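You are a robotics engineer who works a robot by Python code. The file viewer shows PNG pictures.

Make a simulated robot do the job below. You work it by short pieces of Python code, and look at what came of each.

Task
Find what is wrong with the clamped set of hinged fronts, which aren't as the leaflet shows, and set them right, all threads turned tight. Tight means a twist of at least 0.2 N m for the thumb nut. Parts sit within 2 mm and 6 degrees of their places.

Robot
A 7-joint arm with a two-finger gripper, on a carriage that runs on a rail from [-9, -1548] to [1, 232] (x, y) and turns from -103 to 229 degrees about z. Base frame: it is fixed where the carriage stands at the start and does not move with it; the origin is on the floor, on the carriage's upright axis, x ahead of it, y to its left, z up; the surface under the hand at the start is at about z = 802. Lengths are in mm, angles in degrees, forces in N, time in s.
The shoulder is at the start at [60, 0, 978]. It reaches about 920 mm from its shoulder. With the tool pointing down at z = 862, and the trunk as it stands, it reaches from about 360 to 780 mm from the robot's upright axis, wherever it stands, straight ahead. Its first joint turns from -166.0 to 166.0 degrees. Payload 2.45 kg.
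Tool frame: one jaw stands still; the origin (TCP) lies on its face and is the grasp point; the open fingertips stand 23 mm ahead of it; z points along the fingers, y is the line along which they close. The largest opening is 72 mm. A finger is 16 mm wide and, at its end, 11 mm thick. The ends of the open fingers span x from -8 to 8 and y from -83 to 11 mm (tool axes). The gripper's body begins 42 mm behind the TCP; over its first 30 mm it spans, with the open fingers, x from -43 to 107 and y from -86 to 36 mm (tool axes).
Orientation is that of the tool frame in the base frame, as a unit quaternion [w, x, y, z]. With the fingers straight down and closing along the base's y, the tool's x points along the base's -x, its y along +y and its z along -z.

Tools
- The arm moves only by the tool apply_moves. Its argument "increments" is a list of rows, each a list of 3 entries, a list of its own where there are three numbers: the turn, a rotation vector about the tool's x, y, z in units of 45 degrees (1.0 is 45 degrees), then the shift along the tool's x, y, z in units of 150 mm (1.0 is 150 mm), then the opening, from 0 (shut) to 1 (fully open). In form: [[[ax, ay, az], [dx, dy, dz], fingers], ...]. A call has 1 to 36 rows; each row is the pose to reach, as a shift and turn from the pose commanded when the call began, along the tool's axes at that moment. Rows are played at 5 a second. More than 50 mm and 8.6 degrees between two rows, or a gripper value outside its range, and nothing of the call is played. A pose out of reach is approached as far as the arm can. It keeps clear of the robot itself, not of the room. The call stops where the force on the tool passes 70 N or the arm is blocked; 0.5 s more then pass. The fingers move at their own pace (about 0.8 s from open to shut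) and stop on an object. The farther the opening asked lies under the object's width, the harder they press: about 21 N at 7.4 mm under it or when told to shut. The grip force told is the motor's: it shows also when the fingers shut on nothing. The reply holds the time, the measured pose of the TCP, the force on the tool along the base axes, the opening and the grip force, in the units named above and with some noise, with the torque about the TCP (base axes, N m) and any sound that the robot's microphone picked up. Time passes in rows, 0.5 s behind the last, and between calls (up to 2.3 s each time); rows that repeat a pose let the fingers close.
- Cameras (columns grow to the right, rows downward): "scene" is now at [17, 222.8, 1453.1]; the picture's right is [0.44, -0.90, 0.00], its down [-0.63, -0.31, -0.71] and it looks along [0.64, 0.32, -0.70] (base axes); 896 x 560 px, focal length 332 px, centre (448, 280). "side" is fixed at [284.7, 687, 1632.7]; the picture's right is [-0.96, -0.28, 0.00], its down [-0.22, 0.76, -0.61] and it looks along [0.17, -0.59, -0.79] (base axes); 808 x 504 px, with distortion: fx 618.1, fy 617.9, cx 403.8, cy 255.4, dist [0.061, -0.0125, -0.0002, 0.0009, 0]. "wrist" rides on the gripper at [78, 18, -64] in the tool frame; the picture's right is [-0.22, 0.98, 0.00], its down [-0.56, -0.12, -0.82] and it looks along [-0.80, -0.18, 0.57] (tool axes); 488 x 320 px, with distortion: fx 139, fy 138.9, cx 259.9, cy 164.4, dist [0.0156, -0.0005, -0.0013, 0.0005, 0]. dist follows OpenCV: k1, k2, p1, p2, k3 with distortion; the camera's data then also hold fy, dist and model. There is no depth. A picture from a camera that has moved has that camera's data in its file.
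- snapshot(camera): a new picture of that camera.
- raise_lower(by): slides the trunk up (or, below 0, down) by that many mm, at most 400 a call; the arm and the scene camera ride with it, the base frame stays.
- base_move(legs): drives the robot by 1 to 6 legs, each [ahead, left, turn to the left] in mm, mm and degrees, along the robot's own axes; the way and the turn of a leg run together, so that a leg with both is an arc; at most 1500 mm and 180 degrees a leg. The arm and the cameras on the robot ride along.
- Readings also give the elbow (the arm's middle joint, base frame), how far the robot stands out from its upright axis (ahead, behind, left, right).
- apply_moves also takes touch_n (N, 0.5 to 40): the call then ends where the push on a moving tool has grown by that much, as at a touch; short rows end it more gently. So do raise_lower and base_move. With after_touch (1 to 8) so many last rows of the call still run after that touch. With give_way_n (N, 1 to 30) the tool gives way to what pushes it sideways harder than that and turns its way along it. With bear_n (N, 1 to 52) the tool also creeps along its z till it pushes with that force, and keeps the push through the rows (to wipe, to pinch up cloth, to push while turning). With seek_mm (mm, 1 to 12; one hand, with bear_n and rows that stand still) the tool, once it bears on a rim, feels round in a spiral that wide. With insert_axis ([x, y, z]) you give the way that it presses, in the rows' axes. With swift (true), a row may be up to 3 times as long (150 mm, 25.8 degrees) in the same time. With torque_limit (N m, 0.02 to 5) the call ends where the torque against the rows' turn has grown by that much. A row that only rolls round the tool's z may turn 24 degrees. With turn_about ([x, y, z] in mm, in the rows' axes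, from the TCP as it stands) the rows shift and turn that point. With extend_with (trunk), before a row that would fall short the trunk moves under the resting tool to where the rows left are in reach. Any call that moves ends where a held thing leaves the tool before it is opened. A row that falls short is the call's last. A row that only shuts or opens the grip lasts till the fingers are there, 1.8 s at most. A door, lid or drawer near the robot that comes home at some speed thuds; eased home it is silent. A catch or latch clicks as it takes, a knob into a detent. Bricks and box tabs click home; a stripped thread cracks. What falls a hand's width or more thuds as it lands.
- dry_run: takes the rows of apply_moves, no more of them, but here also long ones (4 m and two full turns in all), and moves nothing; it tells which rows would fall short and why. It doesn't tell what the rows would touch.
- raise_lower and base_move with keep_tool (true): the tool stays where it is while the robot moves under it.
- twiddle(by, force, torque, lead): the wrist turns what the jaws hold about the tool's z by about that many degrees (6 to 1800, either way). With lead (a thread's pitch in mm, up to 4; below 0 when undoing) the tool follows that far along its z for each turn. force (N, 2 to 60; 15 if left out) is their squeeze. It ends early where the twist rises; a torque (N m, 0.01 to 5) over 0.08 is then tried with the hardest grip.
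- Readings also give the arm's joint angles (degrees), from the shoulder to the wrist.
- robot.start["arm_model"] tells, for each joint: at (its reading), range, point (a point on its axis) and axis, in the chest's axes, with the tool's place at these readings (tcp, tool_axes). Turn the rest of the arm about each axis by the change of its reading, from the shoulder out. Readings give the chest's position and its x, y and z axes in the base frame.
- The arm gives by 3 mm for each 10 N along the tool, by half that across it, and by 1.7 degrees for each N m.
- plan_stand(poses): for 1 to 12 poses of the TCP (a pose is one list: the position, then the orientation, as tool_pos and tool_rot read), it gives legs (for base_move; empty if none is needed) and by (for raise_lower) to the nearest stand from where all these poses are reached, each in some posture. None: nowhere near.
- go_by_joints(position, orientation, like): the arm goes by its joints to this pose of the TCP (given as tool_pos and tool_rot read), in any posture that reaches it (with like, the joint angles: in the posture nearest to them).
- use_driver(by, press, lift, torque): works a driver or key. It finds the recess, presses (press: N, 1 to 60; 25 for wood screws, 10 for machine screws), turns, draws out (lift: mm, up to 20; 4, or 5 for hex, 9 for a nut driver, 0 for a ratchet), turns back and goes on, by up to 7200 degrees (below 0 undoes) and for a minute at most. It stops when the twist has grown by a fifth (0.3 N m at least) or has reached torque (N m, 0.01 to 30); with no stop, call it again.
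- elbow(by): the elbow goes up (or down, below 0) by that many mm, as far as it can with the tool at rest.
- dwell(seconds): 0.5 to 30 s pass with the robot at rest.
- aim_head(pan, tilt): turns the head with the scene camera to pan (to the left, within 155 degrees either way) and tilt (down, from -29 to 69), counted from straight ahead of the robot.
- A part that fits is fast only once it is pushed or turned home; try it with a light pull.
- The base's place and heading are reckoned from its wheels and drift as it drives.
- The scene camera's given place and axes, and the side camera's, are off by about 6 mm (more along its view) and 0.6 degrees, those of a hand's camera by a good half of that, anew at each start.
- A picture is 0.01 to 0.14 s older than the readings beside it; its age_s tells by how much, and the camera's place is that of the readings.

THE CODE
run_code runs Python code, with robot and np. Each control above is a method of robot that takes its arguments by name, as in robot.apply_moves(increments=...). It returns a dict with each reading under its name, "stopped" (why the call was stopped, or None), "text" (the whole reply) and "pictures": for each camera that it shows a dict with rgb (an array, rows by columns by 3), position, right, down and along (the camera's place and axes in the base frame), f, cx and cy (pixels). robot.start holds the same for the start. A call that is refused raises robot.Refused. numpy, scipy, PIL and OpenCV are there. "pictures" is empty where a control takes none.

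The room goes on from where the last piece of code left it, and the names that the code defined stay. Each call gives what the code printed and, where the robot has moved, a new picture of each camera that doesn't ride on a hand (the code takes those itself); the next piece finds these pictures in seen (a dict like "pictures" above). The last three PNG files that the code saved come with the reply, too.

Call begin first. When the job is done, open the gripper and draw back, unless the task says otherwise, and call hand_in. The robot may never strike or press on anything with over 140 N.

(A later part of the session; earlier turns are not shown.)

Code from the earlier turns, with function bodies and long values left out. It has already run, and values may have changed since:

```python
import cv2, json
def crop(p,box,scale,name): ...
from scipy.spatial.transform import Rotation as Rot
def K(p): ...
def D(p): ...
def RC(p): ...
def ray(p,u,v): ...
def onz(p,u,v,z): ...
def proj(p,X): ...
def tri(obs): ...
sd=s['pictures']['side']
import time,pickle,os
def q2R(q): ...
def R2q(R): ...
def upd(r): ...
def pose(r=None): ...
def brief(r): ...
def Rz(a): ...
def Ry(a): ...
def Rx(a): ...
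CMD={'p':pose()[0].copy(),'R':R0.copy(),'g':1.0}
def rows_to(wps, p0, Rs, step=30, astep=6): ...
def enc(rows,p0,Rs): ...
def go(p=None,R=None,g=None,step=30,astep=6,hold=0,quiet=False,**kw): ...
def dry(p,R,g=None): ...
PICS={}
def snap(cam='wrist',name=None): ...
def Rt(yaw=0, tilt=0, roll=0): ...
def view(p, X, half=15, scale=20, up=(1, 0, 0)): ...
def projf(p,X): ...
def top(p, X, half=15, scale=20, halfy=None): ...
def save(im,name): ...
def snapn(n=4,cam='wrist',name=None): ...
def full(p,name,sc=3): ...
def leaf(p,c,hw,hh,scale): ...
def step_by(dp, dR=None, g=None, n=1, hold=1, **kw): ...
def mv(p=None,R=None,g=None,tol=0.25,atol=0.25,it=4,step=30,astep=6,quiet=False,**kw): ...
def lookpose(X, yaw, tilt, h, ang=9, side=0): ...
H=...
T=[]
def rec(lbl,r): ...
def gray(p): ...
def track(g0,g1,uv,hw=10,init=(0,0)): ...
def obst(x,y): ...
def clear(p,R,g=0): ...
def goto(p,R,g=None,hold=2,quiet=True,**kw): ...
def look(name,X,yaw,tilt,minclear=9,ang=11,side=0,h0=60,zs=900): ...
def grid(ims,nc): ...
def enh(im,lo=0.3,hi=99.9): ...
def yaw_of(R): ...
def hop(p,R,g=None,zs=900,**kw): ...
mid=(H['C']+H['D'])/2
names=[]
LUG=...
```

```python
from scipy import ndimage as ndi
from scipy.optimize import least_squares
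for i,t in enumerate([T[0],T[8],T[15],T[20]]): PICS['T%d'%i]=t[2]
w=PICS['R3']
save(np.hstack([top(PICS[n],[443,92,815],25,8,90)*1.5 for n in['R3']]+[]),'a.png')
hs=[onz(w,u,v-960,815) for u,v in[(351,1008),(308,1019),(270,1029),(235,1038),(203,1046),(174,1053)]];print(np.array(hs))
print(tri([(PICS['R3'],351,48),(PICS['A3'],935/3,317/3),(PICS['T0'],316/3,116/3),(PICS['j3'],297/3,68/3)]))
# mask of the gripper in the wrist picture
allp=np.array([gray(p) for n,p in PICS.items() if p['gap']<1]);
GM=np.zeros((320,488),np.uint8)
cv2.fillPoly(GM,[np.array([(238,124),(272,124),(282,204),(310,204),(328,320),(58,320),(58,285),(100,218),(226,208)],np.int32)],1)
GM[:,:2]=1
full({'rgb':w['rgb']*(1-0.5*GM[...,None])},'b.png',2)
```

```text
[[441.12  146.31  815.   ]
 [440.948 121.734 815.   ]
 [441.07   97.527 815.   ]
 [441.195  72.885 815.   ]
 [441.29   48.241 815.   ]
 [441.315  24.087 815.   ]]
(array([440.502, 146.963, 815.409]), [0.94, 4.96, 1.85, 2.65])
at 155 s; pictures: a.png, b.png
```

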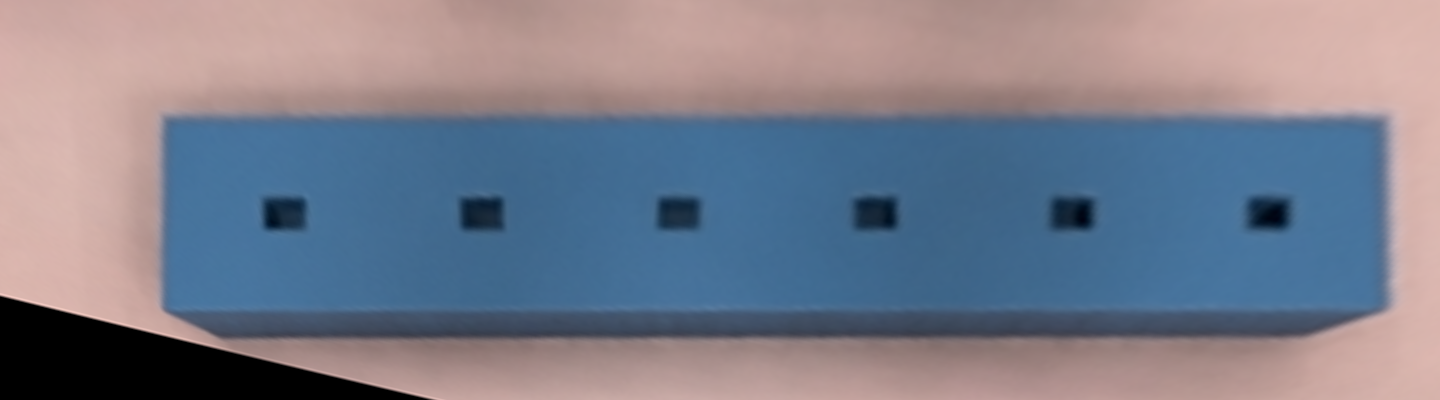

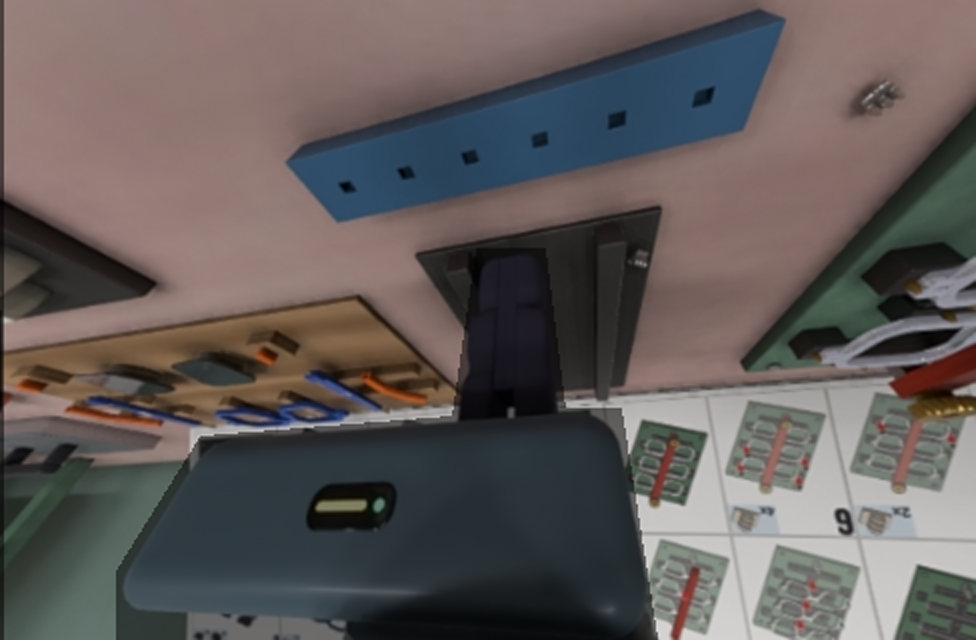

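```python
# pictures get a pose from the tool reading and the hand-eye estimate
Cn=np.mean([p['tool'][1].T@(p['position']-p['tool'][0]) for p in PICS.values()],0)
Rn=Rot.from_matrix([p['tool'][1].T@RC(p).T for p in PICS.values()]).mean().as_matrix()
dd=np.array([p['tool'][1].T@(p['position']-p['tool'][0]) for p in PICS.values()]);print(Cn,dd.std(0))
print(np.degrees(Rot.from_matrix([Rn.T@p['tool'][1].T@RC(p).T for p in PICS.values()]).as_rotvec()).std(0))
for p in PICS.values(): p.setdefault('pos0',np.array(p['position']));p.setdefault('RC0',RC(p))
def setpose(p,c,Rc):
    p['position']=np.array(c);p['right'],p['down'],p['along']=Rc[:,0].copy(),Rc[:,1].copy(),Rc[:,2].copy()
def prior(p):
    # tool pose from both readings
    pt,Rt_=p['tool'];R2=p['RC0'].T@Rn.T;Rm=Rot.from_matrix([Rt_,R2]).mean().as_matrix()
    return (pt+(p['pos0']-Rm@Cn))/2,Rm
def vis(p,X,m=3):
    X=np.atleast_2d(X);c=(X-p['position'])@RC(p).T
    if (c[:,2]<10).any() or (np.abs(c[:,:2]/c[:,2:])>2.2).any(): return False
    uv=projf(p,X)
    if (uv[:,0]<m).any() or (uv[:,0]>487-m).any() or (uv[:,1]<m).any() or (uv[:,1]>319-m).any(): return False
    return not p.get('GM',GM)[uv[:,1].round().astype(int),uv[:,0].round().astype(int)].any()
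def sq(X,a,b=None):
    b=b or a;return np.array(X)+np.array([[i*a,j*b,0] for i in(-1,0,1) for j in(-1,0,1)])
def det_hole(p,X,rad=10):
    X=np.array(X,float);s_=5
    if not vis(p,sq(X,5),1): return None
    im=top(p,X,rad+4,s_);b=im[...,2];blue=(im[...,2]>im[...,0]*1.35)&(b>35)
    if blue.mean()<0.35: return None
    ref=np.percentile(b[blue],70);lab,n=ndi.label(b<0.68*ref);best=None
    for i in range(1,n+1):
        m=lab==i;ar=m.sum()/s_**2
        if not 12<ar<40: continue
        ring=ndi.binary_dilation(m,iterations=7)&~m
        if blue[ring].mean()<0.95 or m[0].any() or m[-1].any() or m[:,0].any() or m[:,-1].any(): continue
        ref2=np.percentile(b[ring],70);wt=np.clip((0.88*ref2-b)/(0.35*ref2),0,1)*(m|ring)
        c=np.array(ndi.center_of_mass(wt));d=-(c-(np.array(b.shape)-1)/2)/s_
        if np.linalg.norm(d)<rad and(best is None or np.linalg.norm(d)<np.linalg.norm(best)): best=d
    if best is None: return None
    Y=X+[best[0],best[1],0]
    return projf(p,[Y])[0] if vis(p,sq(Y,4),1) else None
def det_hex(p,X,rad=9):
    X=np.array(X,float);s_=5
    if not vis(p,sq(X,7),1): return None
    d=X-p['position']
    if -d[2]/np.linalg.norm(d)<0.5: return None
    im=top(p,X,rad+6,s_);gr=(im[...,1]-im[...,0])/(im.sum(2)+10);ref=np.percentile(gr,70)
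    if ref<0.06: return None
    lab,n=ndi.label(gr<0.5*ref);best=None
    for i in range(1,n+1):
        m=lab==i;ar=m.sum()/s_**2
        if not 35<ar<130 or m[0].any() or m[-1].any() or m[:,0].any() or m[:,-1].any(): continue
        c=np.array(ndi.center_of_mass(m));d=-(c-(np.array(m.shape)-1)/2)/s_
        if np.linalg.norm(d)<rad: best=d
    return None if best is None else projf(p,[X+[best[0],best[1],0]])[0]
LM={'h%d'%i:np.array([441,147-24.6*i,815.]) for i in range(6)}
LM.update({'xNR':np.array([403,260,812.]),'xNL':np.array([403,406,812.]),'xFR':np.array([638,260,812.]),'xFL':np.array([638,406,812.])})
DET={k:(det_hole if k[0]=='h' else det_hex) for k in LM}
HE={'c':Cn.copy(),'R':Rn.copy()}
def detect(names):
    obs=[]
    for n in names:
        for k,X in LM.items():
            uv=DET[k](PICS[n],X)
            if uv is not None: obs.append((n,k,uv))
    return obs
from scipy.sparse import lil_matrix
def BA(obs,sp=0.55,sr=0.08,spx=0.25,verbose=True):
    ns=sorted({o[0] for o in obs});ks=sorted({o[1] for o in obs if sum(q[1]==o[1] for q in obs)>=2});obs=[o for o in obs if o[1] in ks]
    pr={n:prior(PICS[n]) for n in ns};ni={n:i for i,n in enumerate(ns)};ki={k:i for i,k in enumerate(ks)}
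    x0=np.concatenate([HE['c'],Rot.from_matrix(Rn.T@HE['R']).as_rotvec()*57.3,np.zeros(6*len(ns))]+[LM[k] for k in ks]);o2=6+6*len(ns)
    byn={n:[o for o in obs if o[0]==n] for n in ns}
    def cam(x,n):
        d=x[6+6*ni[n]:12+6*ni[n]];Rm=Rot.from_rotvec(d[3:]/57.3).as_matrix()@pr[n][1]
        return pr[n][0]+d[:3]+Rm@x[:3],Rm@Rn@Rot.from_rotvec(x[3:6]/57.3).as_matrix()
    def f(x):
        out=[(x[:3]-Cn)/3,x[3:6]/0.5,(x[6:o2].reshape(-1,6)/np.array([sp]*3+[sr]*3)).ravel()];L=x[o2:].reshape(-1,3)
        for n in ns:
            if not byn[n]: continue
            q={k:PICS[n][k] for k in('f','fy','cx','cy','dist')};setpose(q,*cam(x,n))
            out.append(((projf(q,L[[ki[o[1]] for o in byn[n]]])-np.array([o[2] for o in byn[n]]))/spx).ravel())
        return np.concatenate(out)
    sol=least_squares(f,x0,loss='soft_l1',f_scale=2.0,max_nfev=25);x=sol.x
    HE['c']=x[:3].copy();HE['R']=Rn@Rot.from_rotvec(x[3:6]/57.3).as_matrix()
    for k in ks: LM[k]=x[o2+3*ki[k]:o2+3*ki[k]+3].copy()
    for n,p in PICS.items():
        if n in ns: setpose(p,*cam(x,n))
        else: pt,Rm=prior(p);setpose(p,pt+Rm@HE['c'],Rm@HE['R'])
    if verbose:
        sdv=np.sqrt(np.diag(np.linalg.inv(sol.jac.T@sol.jac)));res=f(x)[o2:].reshape(-1,2)*spx
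        print('obs',len(obs),'HE',x[:6],'sd',sdv[:6],'rms px',res.std(0),'pose dev',x[6:o2].reshape(-1,6).std(0))
        for k in ks: print(k,LM[k],sdv[o2+3*ki[k]:o2+3*ki[k]+3],sum(o[1]==k for o in obs))
    return x
t0=time.time()
obs=detect(PICS);x=BA(obs);obs=detect(PICS);x=BA(obs);print(time.time()-t0)
```

```text
[ 78.206  17.427 -63.792] [0.903 0.976 0.791]
[0.076 0.09  0.065]
obs 93 HE [ 77.747  21.651 -61.859  -0.45   -0.219   0.244] sd [0.31  0.212 0.896 0.132 0.077 0.064] rms px [0.072 0.059] pose dev [0.357 0.305 0.298 0.01  0.007 0.015]
h0 [441.209 148.698 814.297] [0.157 0.157 0.866] 19
h1 [441.09  124.669 814.267] [0.159 0.163 0.871] 19
h2 [441.019 100.619 814.255] [0.171 0.175 0.876] 16
h3 [440.902  76.596 814.207] [0.19  0.204 0.873] 13
h4 [440.795  52.594 814.155] [0.211 0.239 0.866] 12
h5 [440.622  28.534 814.122] [0.247 0.331 0.871] 7
xNL [406.185 408.061 815.168] [0.385 0.388 1.096] 3
xNR [405.721 255.64  815.642] [0.279 0.295 0.989] 4
obs 103 HE [ 77.587  21.789 -62.384  -0.463  -0.247   0.254] sd [0.297 0.202 0.886 0.121 0.071 0.06 ] rms px [0.066 0.057] pose dev [0.349 0.29  0.295 0.01  0.007 0.017]
h0 [441.223 148.826 814.905] [0.155 0.153 0.857] 20
h1 [441.093 124.816 814.884] [0.158 0.159 0.861] 20
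h2 [441.013 100.79  814.887] [0.17  0.171 0.867] 16
h3 [440.879  76.8   814.855] [0.187 0.199 0.864] 13
h4 [440.76   52.824 814.821] [0.207 0.233 0.858] 12
h5 [440.579  28.828 814.808] [0.229 0.299 0.85 ] 10
xFL [641.525 405.081 816.964] [1.359 1.182 2.141] 2
xFR [641.648 254.331 816.128] [1.338 0.803 2.273] 2
xNL [406.426 408.173 816.247] [0.349 0.376 1.067] 3
xNR [405.76  255.824 816.199] [0.223 0.26  0.935] 5
25.118674516677856
at 155 s; pictures: none, as the robot has not moved
```

```python
CAMt=HE['c'].copy()
def prep(p):
    p['pos0']=np.array(p['position']);p['RC0']=RC(p);pt,Rm=prior(p);setpose(p,pt+Rm@HE['c'],Rm@HE['R']);return p
def shot(name=None,n=4):
    p=prep(snapn(n));g=p['gap']
    m=GM.copy()
    if g>1:
        pts=np.array([[x,y,z] for x in(-10,12) for y in(-g+2,-g-13) for z in(25,)]+[[x,y,z] for x in(-12,14) for y in(-g+2,-g-20) for z in(-42,0)],float)
        q=toolcam(p);cv2.fillConvexPoly(m,cv2.convexHull(projf(q,pts).round().astype(np.int32)),1)
    p['GM']=m
    if name: PICS[name]=p
    return p
def toolcam(p):
    q=dict(p);setpose(q,HE['c'],HE['R']);return q
def toolpose(p):
    Rm=RC(p).T@HE['R'].T;return p['position']-Rm@HE['c'],Rm
def plane(p,O,eu,ev,hu,hv,sc):
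    a=(np.arange(int(2*hv*sc))-(int(2*hv*sc)-1)/2)/sc;b=(np.arange(int(2*hu*sc))-(int(2*hu*sc)-1)/2)/sc
    P=np.array(O,float)+a[:,None,None]*np.array(ev,float)+b[None,:,None]*np.array(eu,float)
    uv=projf(p,P.reshape(-1,3)).reshape(len(a),len(b),2).astype(np.float32)
    return cv2.remap(p['rgb'].astype(np.float32),uv[...,0],uv[...,1],cv2.INTER_CUBIC)
def draw(p,box,sc,lines=(),pts=(),gain=1.0):
    u0,v0,u1,v1=box;im=cv2.resize(p['rgb'][v0:v1,u0:u1].astype(np.float32),None,fx=sc,fy=sc,interpolation=cv2.INTER_CUBIC)
    im=np.ascontiguousarray(np.clip(im*gain,0,255).astype(np.uint8))
    T_=lambda X:(((projf(p,np.array(X,float))-[u0,v0]+0.5)*sc-0.5)*16).round().astype(np.int32)
    for L in lines: cv2.polylines(im,[T_(L)],False,(0,255,0),1,cv2.LINE_AA,4)
    for X in pts: cv2.circle(im,tuple(int(t) for t in T_([X])[0]),40,(255,255,0),1,cv2.LINE_AA,4)
    return im
hop([392,170,850],Rt(90,0),zs=900)
FG=[]
for g in(0,0.11,0.3,0.6,1.0):
    r=step_by([0,0,0],g=g,hold=5);FG.append(shot(n=6));print(r['finger_gap'])
def frect(y): return [[8,y,-10],[8,y,23],[-8,y,23],[-8,y,-10]]
ims=[draw(toolcam(p),(140,110,290,190),5,[frect(0),frect(-p['gap'])],gain=1.7) for p in FG]
save(grid(ims,2),'a.png')
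```

```text
0.0
7.9
21.9
42.6
71.8
at 166 s; pictures: scene, side, a.png
```

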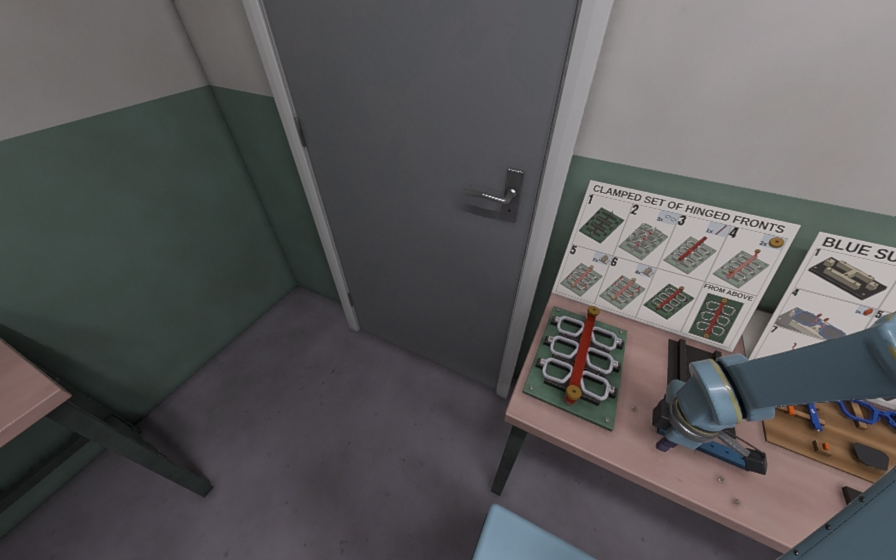

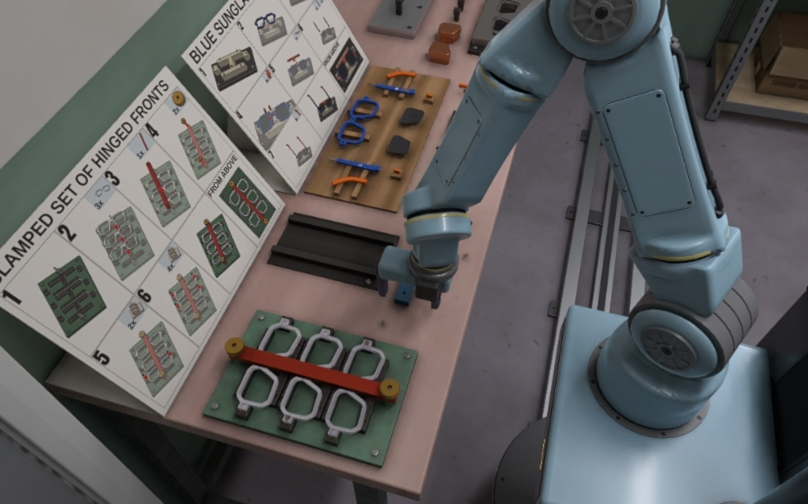

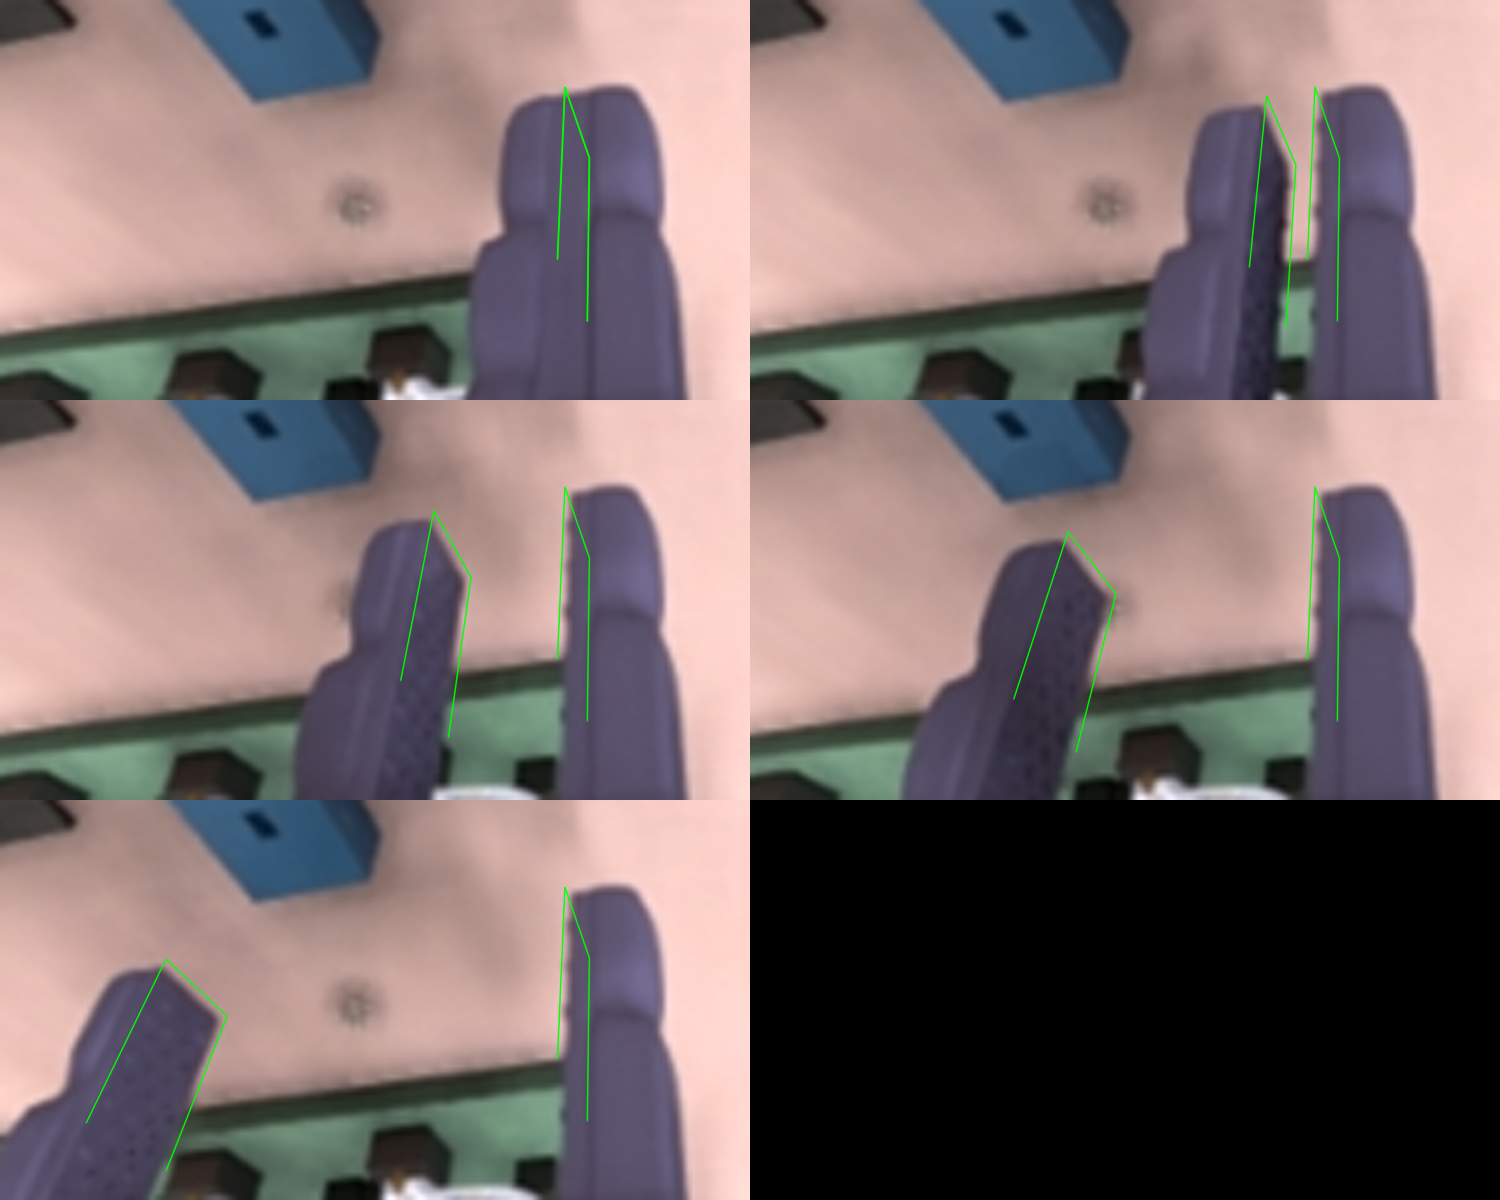

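```python
def loc_pts(p,keys=None,it=2,sp=0.55,sr=0.06,spx=0.12,verbose=True):
    pt,Rm=prior(p)
    for _ in range(it):
        ob=[(k,DET[k](p,LM[k])) for k in(keys or [k for k in LM if k[0]=='h'])];ob=[o for o in ob if o[1] is not None]
        if not ob: print('no landmarks');return p
        def f(d):
            R_=Rot.from_rotvec(d[3:]/57.3).as_matrix()@Rm;setpose(p,pt+d[:3]+R_@HE['c'],R_@HE['R'])
            return np.concatenate([d[:3]/sp,d[3:]/sr,((projf(p,[LM[o[0]] for o in ob])-[o[1] for o in ob])/spx).ravel()])
        sol=least_squares(f,np.zeros(6),loss='soft_l1',f_scale=2);res=f(sol.x)
    if verbose: print('loc',len(ob),'tool',toolpose(p)[0],'dev',sol.x[:3],'rms',(res[6:]*spx).std().round(2),'sd',np.sqrt(np.diag(np.linalg.inv(sol.jac.T@sol.jac)))[:3])
    return p
def meanF(t=0.8):
    r=upd(robot.dwell(seconds=t));return np.array(r['mean force'])
def down(d,touch=2.0,st=1.0,**kw):
    return step_by([0,0,-d],n=min(35,max(1,int(np.ceil(d/st)))),hold=1,touch_n=touch,**kw)
step_by([0,0,0],g=0.03,hold=4)
hop([392,115,835],Rt(0,0),zs=870)
F0=meanF();loc_pts(shot())
r=down(14,2.0);print(r['text']);print(meanF()-F0);loc_pts(shot('tt'))
for i in range(2):
    step_by([0,0,-0.7]);print(meanF()-F0);loc_pts(shot())
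step_by([0,0,15],n=2)
```

```text
loc 1 tool [393.434 114.091 833.319] dev [ 0.318 -0.768  0.398] rms 0.03 sd [0.5   0.141 0.338]
time_s: 174.6
tool_pos: [391.5, 115.5, 823.7]
tool_rot: [0.002, -0.003, 1.0, -0.002]
contact_force: [-0.9, 0.4, -0.6]
wrist_torque: [-0.03, 0.05, -0.01]
finger_gap: 1.6
gripper_force: 0.1
joint angles: [16.0, 29.6, 3.2, 138.0, -11.5, 14.3, -9.4]
elbow: [285.2, 134.0, 1312.0]
joints allow a turn about the tool's z of: [340.0, -210.0]
trunk travel left (down, up): [-462.0, 128.0]
robot x, y, heading: [0.2, 193.9, -0.1]
stands out: [441.0, 228.0, 255.0, 1954.0]
chest position: [1.5, 194.1, 977.9]
chest axes: [[1.0, 0.0, 0.0], [0.0, 1.0, 0.0], [0.0, 0.0, 1.0]]
head pan, tilt: [26.4, 44.5]
stopped in row 11: the force on the tool changed by as much as was asked; the commanded pose now lies on the row's line, as far along as the tool got
[-0.24  0.42  0.15]
loc 1 tool [393.333 114.257 823.665] dev [-0.126 -0.391 -0.3  ] rms 0.0 sd [0.491 0.134 0.298]
[ 0.17  0.3  -0.24]
no landmarks
[-0.21  0.17  3.38]
loc 1 tool [391.344 114.785 823.917] dev [0.319 0.389 0.743] rms 0.01 sd [0.534 0.137 0.322]
at 179 s; pictures: scene, side
```

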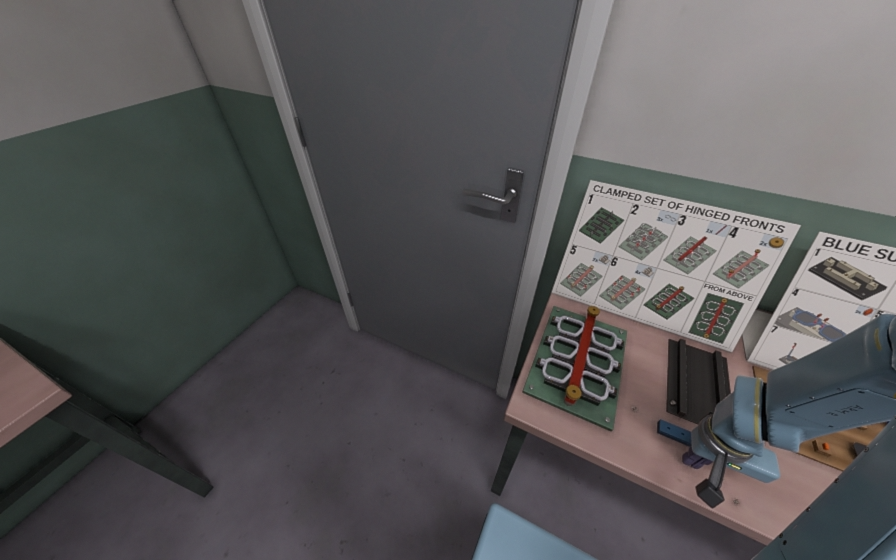

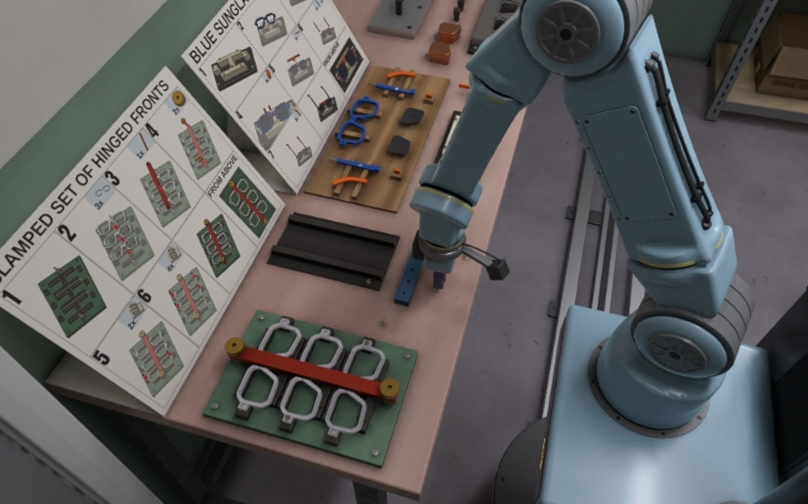

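```python
hop([441,89,846],Rt(0,0),zs=860)
F0=meanF();loc_pts(shot())
for k in range(2):
    r=down(14,2.0);brief(r);print(meanF()-F0);w=loc_pts(shot('tr%d'%k))
    for i in range(2):
        step_by([0,0,-0.7]);print(meanF()-F0);w=loc_pts(shot())
    step_by([0,0,6],n=2)
step_by([0,0,20],n=2)
full(w,'a.png')
```

```text
loc 4 tool [442.278  88.041 846.545] dev [ 0.123 -0.275  0.126] rms 0.02 sd [0.091 0.066 0.105]
t 184.2 stop stopped in row 11: the force on the tool changed by as much as was asked; the commanded pose now lies on the row's line, as far along as the tool got pos [441.6, 88.2, 837.8] rot [0.002, 0.002, 1.0, -0.003] F [-0.3, -0.1, -0.2] T [0.0, 0.0, 0.02] gap 1.6 gf 0.0
[-0.08 -0.02 -0.08]
loc 3 tool [442.932  88.678 837.433] dev [ 0.823  0.428 -0.019] rms 0.03 sd [0.098 0.066 0.11 ]
[-0.05  0.34 -0.1 ]
loc 3 tool [442.93   88.678 837.434] dev [ 0.821  0.427 -0.018] rms 0.03 sd [0.098 0.065 0.11 ]
[ 0.05 -0.04  2.25]
loc 3 tool [442.963  88.67  837.386] dev [ 0.803  0.409 -0.015] rms 0.03 sd [0.098 0.065 0.11 ]
t 190.2 stop stopped in row 7: the force on the tool changed by as much as was asked; the commanded pose now lies on the row's line, as far along as the tool got pos [442.1, 90.2, 836.3] rot [0.002, 0.002, 1.0, -0.003] F [0.5, -0.4, 0.3] T [-0.01, 0.02, -0.04] gap 1.6 gf 0.0
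[ 0.03 -0.05 -0.04]
loc 3 tool [442.814  89.174 837.345] dev [ 0.606 -0.275  0.643] rms 0.02 sd [0.098 0.065 0.11 ]
[-0.29 -0.11 -0.52]
loc 3 tool [442.854  89.196 837.312] dev [ 0.595 -0.255  0.61 ] rms 0.02 sd [0.098 0.065 0.11 ]
[ 0.1  -0.08  2.97]
loc 3 tool [442.837  89.186 837.32 ] dev [ 0.579 -0.275  0.672] rms 0.03 sd [0.098 0.065 0.11 ]
at 195 s; pictures: scene, side, a.png
```

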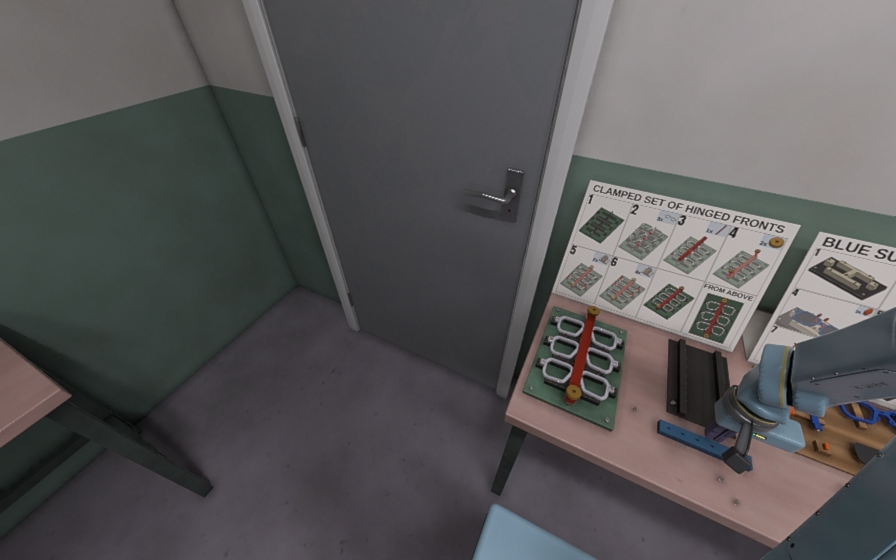

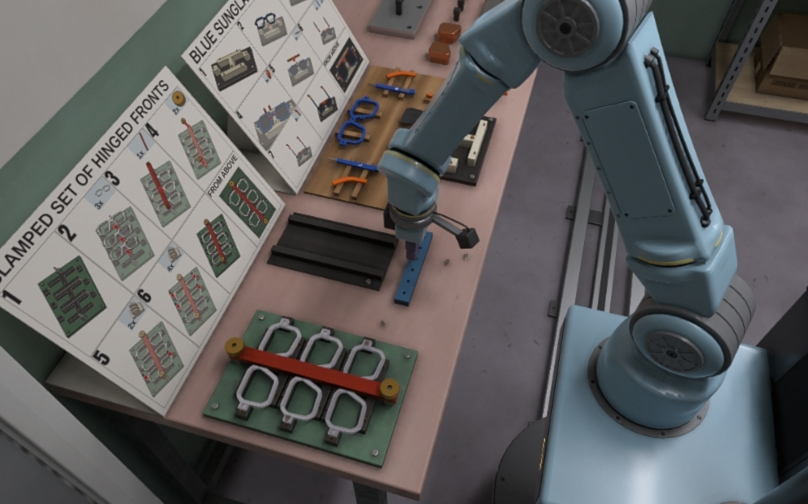

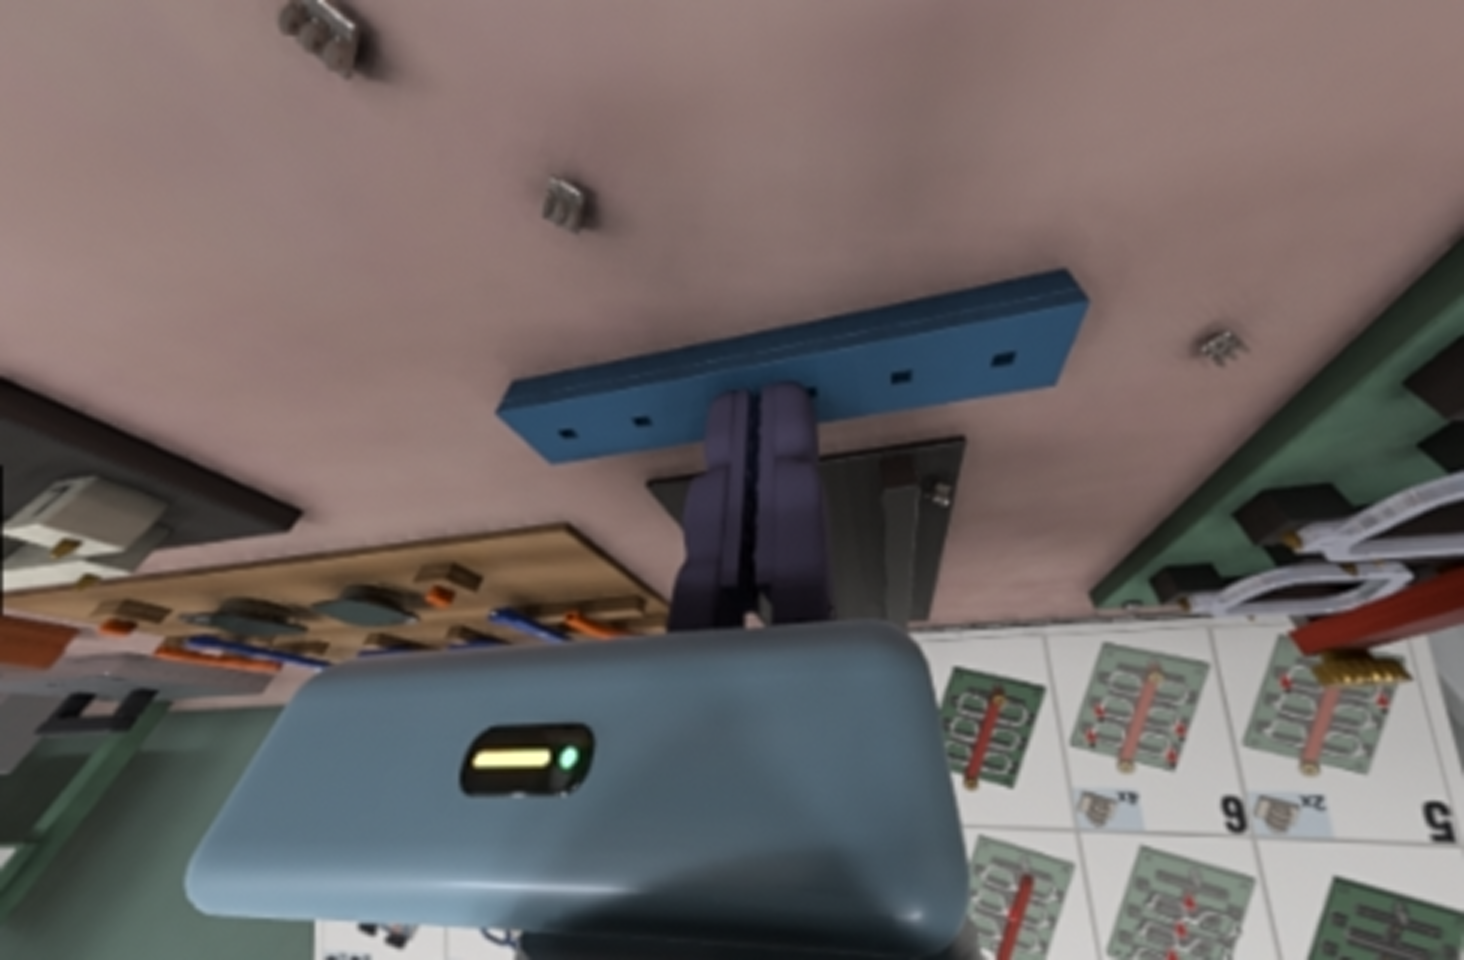

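```python
ZT=22.5;TAB=800.9
JY=-0.3;JO=np.array([524.0,331.4,0]);JR=Rz(JY)
def J(x,y,z): return JO+JR@np.array([x,y,z],float)
def gridon(im,cu,cv_,sc,st=10):
    im=np.ascontiguousarray(np.clip(im,0,255).astype(np.uint8));h,w_=im.shape[:2]
    for t in np.arange(-300,300,st):
        u=int(round(w_/2-0.5-(t-cu)*sc));v=int(round(h/2-0.5-(t-cv_)*sc))
        if 0<=u<w_: cv2.line(im,(u,0),(u,12),(255,255,0),1);cv2.putText(im,str(t),(u+2,24),0,0.4,(255,255,0),1)
        if 0<=v<h: cv2.line(im,(0,v),(12,v),(255,255,0),1);cv2.putText(im,str(t),(14,v+4),0,0.4,(255,255,0),1)
    return im
def jtop(p,x,y,z,hx,hy,sc,gain=1.5,st=10): return gridon(plane(p,J(x,y,z),-JR[:,1],-JR[:,0],hy,hx,sc)*gain,y,x,sc,st)
save(grid([jtop(PICS[n],6,-70,828,15,20,12,st=5) for n in['LMRa','LMRb','j0','j3','A5','LNRb']],3),'a.png')
save(grid([jtop(PICS[n],6,-70,822,15,20,12,st=5,gain=2.5) for n in['LMRa','LMRb','j0','j3','A5','LNRb']],3),'b.png')
full(PICS['LMRb'],'c.png')
```

```text
at 195 s; pictures: a.png, b.png, c.png
```

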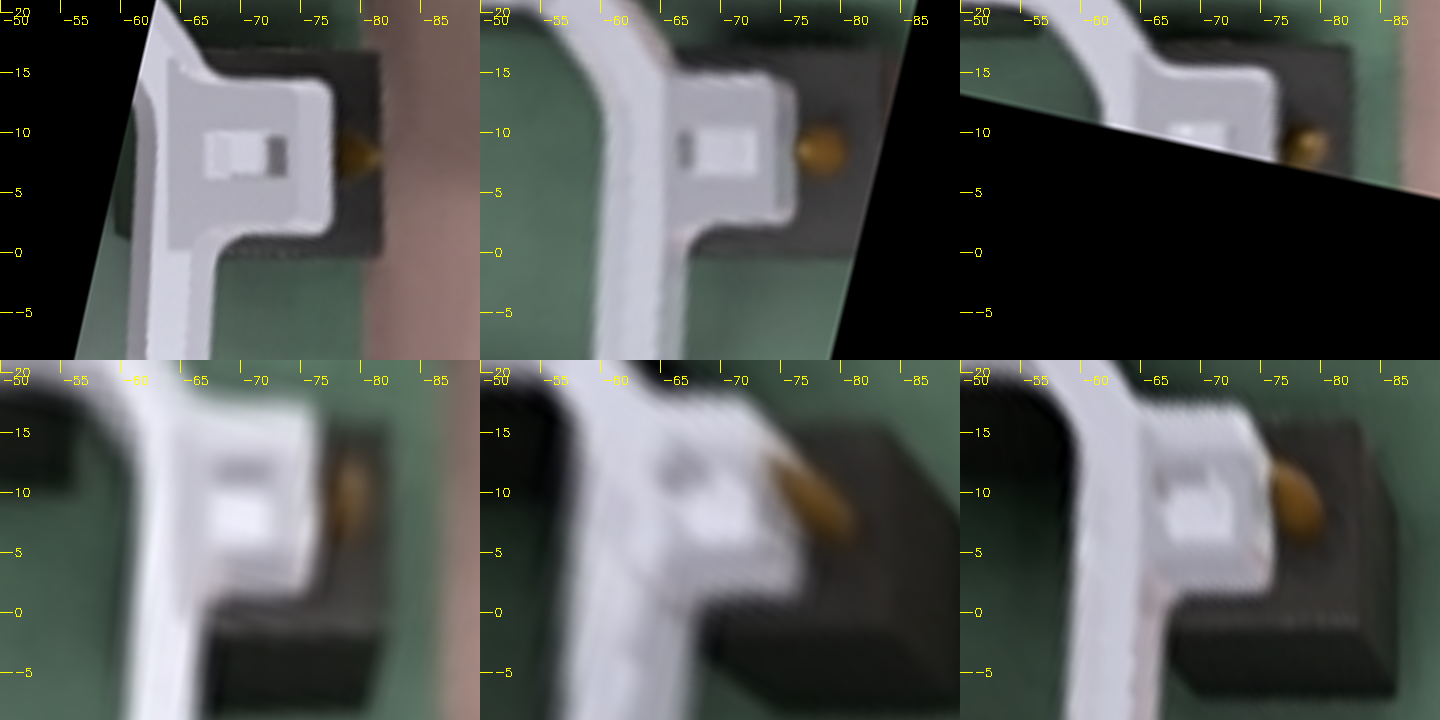

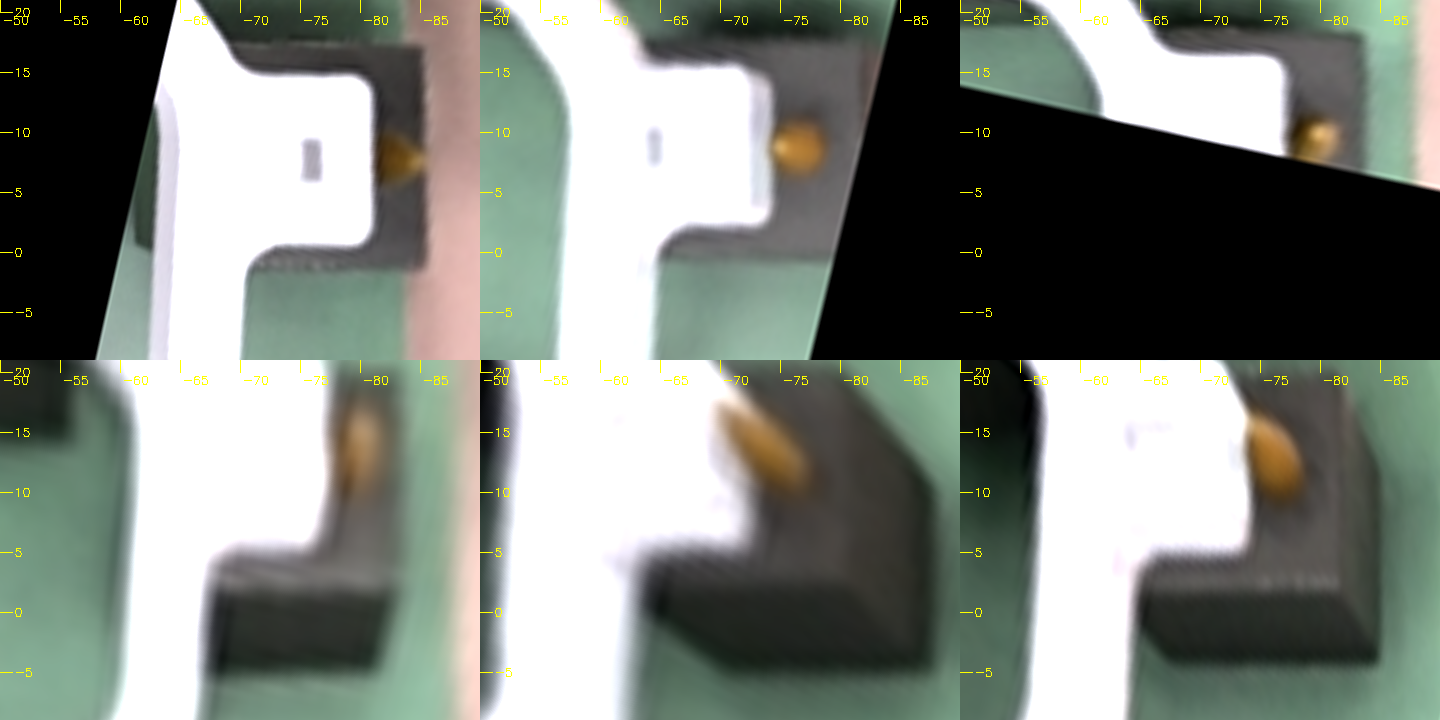

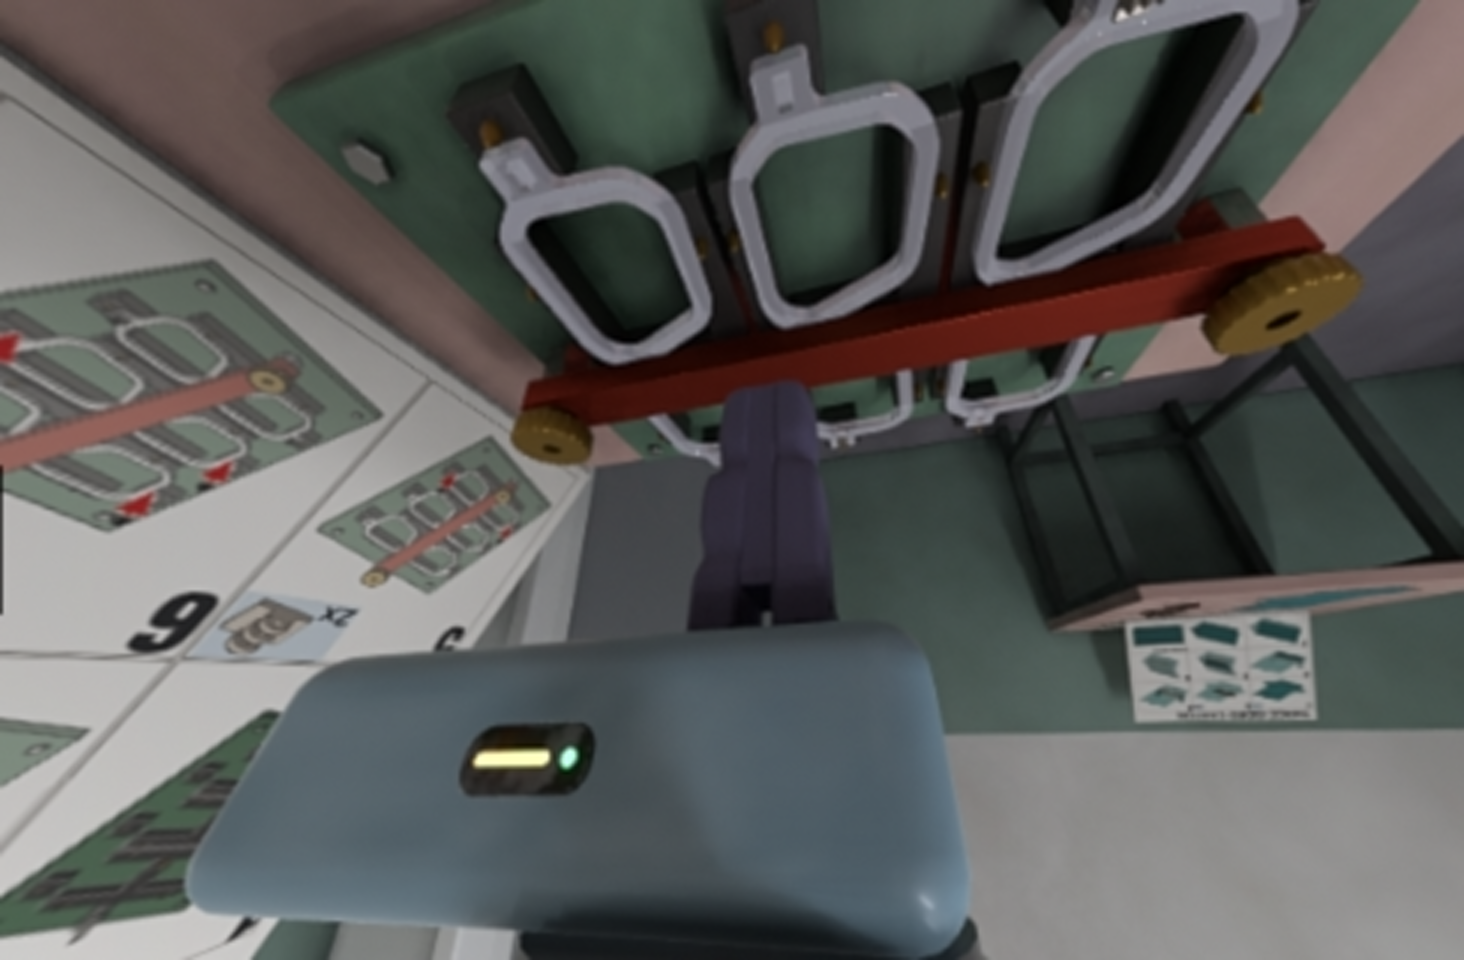

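```python
G=dict(jx=524.0,jy=331.4,jyaw=-0.3,pitch=66.0,
 px0=-130,px1=130,py=88,pz=813,
 bx=8.2,bw=8.5,by0=60,by1=82.5,bz=827.5,
 lw=6.4,ly=76,lz=832.4,lx0=8.3,lx1=8.3,lx2=8.3,lc0=0,lc1=0,lc2=0,
 ax0=-126,ax1=126,ay=10,ac=0,az0=838,az1=846,
 rx=440.93,ry=88.8,rw=12,rl=75,rz=814.87,tab=800.9,
 tx0=492,tx1=680,ty0=22,ty1=142,tz=804,sy0=115,sy1=127,sz=816,sx0=497,sx1=680)
def boxes(G):
    Rj=Rz(G['jyaw']);O=np.array([G['jx'],G['jy'],0]);Z=np.zeros(3);B=[]
    B.append(('plate',O,Rj,[G['px0'],-G['py'],G['tab']],[G['px1'],G['py'],G['pz']],'green',('pink',)))
    for i in range(3):
        xo=(i-1)*G['pitch']
        for sg in(-1,1):
            ys=sorted([sg*G['by0'],sg*G['by1']])
            B.append(('blk',O,Rj,[xo+G['bx']-G['bw'],ys[0],G['pz']],[xo+G['bx']+G['bw'],ys[1],G['bz']],'dark',('green','pink')))
            ys=sorted([sg*67+G['lc%d'%i],sg*G['ly']+G['lc%d'%i]]);lx=G['lx%d'%i]
            B.append(('lug%+d'%sg,O,Rj,[xo+lx-G['lw'],ys[0],G['bz']],[xo+lx+G['lw'],ys[1],G['lz']],'white',('dark','green')))
    B.append(('bar',O,Rj,[G['ax0'],G['ac']-G['ay'],G['az0']],[G['ax1'],G['ac']+G['ay'],G['az1']],'red',('green','dark','white','pink')))
    B.append(('rack',np.array([G['rx'],G['ry'],0]),Rj,[-G['rw'],-G['rl'],G['tab']],[G['rw'],G['rl'],G['rz']],'blue',('pink',)))
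    B.append(('tray',np.array([500,100,0]),Rj,[G['tx0']-500,G['ty0']-100,G['tab']],[G['tx1']-500,G['ty1']-100,G['tz']],'dark',('pink',)))
    B.append(('rail',np.array([500,100,0]),Rj,[G['sx0']-500,G['sy0']-100,G['tz']],[G['sx1']-500,G['sy1']-100,G['sz']],'dark',()))
    return B
EDG=[(ax,a,b) for ax in range(3) for a in(0,1) for b in(0,1)]
def edge_uvw(e,t):
    ax,a,b=e;o=[i for i in range(3) if i!=ax];u=np.zeros((len(t),3));u[:,ax]=t;u[:,o[0]]=a;u[:,o[1]]=b;return u
def bpts(b,u):
    lo,hi=np.array(b[3],float),np.array(b[4],float);return b[1]+(lo+u*(hi-lo))@b[2].T
def wire(p,G,which=None):
    Ls=[]
    for b in boxes(G):
        if which and not b[0].startswith(which): continue
        cl=b[2].T@(p['position']-b[1])
        for e in EDG:
            o=[i for i in range(3) if i!=e[0]];fr=[(cl[k]>b[4][k]) if s_ else (cl[k]<b[3][k]) for k,s_ in zip(o,e[1:])]
            if not any(fr): continue
            X=bpts(b,edge_uvw(e,np.linspace(0,1,30)));c=(X-p['position'])@RC(p).T;ok=(c[:,2]>10)&(np.abs(c[:,:2]).max(1)<2.2*c[:,2])
            if ok.sum()>1: Ls.append(X[ok])
    return Ls
save(np.vstack([draw(PICS[n],(0,0,488,180),3,wire(PICS[n],G),gain=1.4) for n in['LMRb','j3']]),'a.png')
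save(np.vstack([draw(PICS[n],(0,0,488,180),3,wire(PICS[n],G),gain=1.7) for n in['R2','B1']]),'b.png')
```

```text
at 195 s; pictures: a.png, b.png
```

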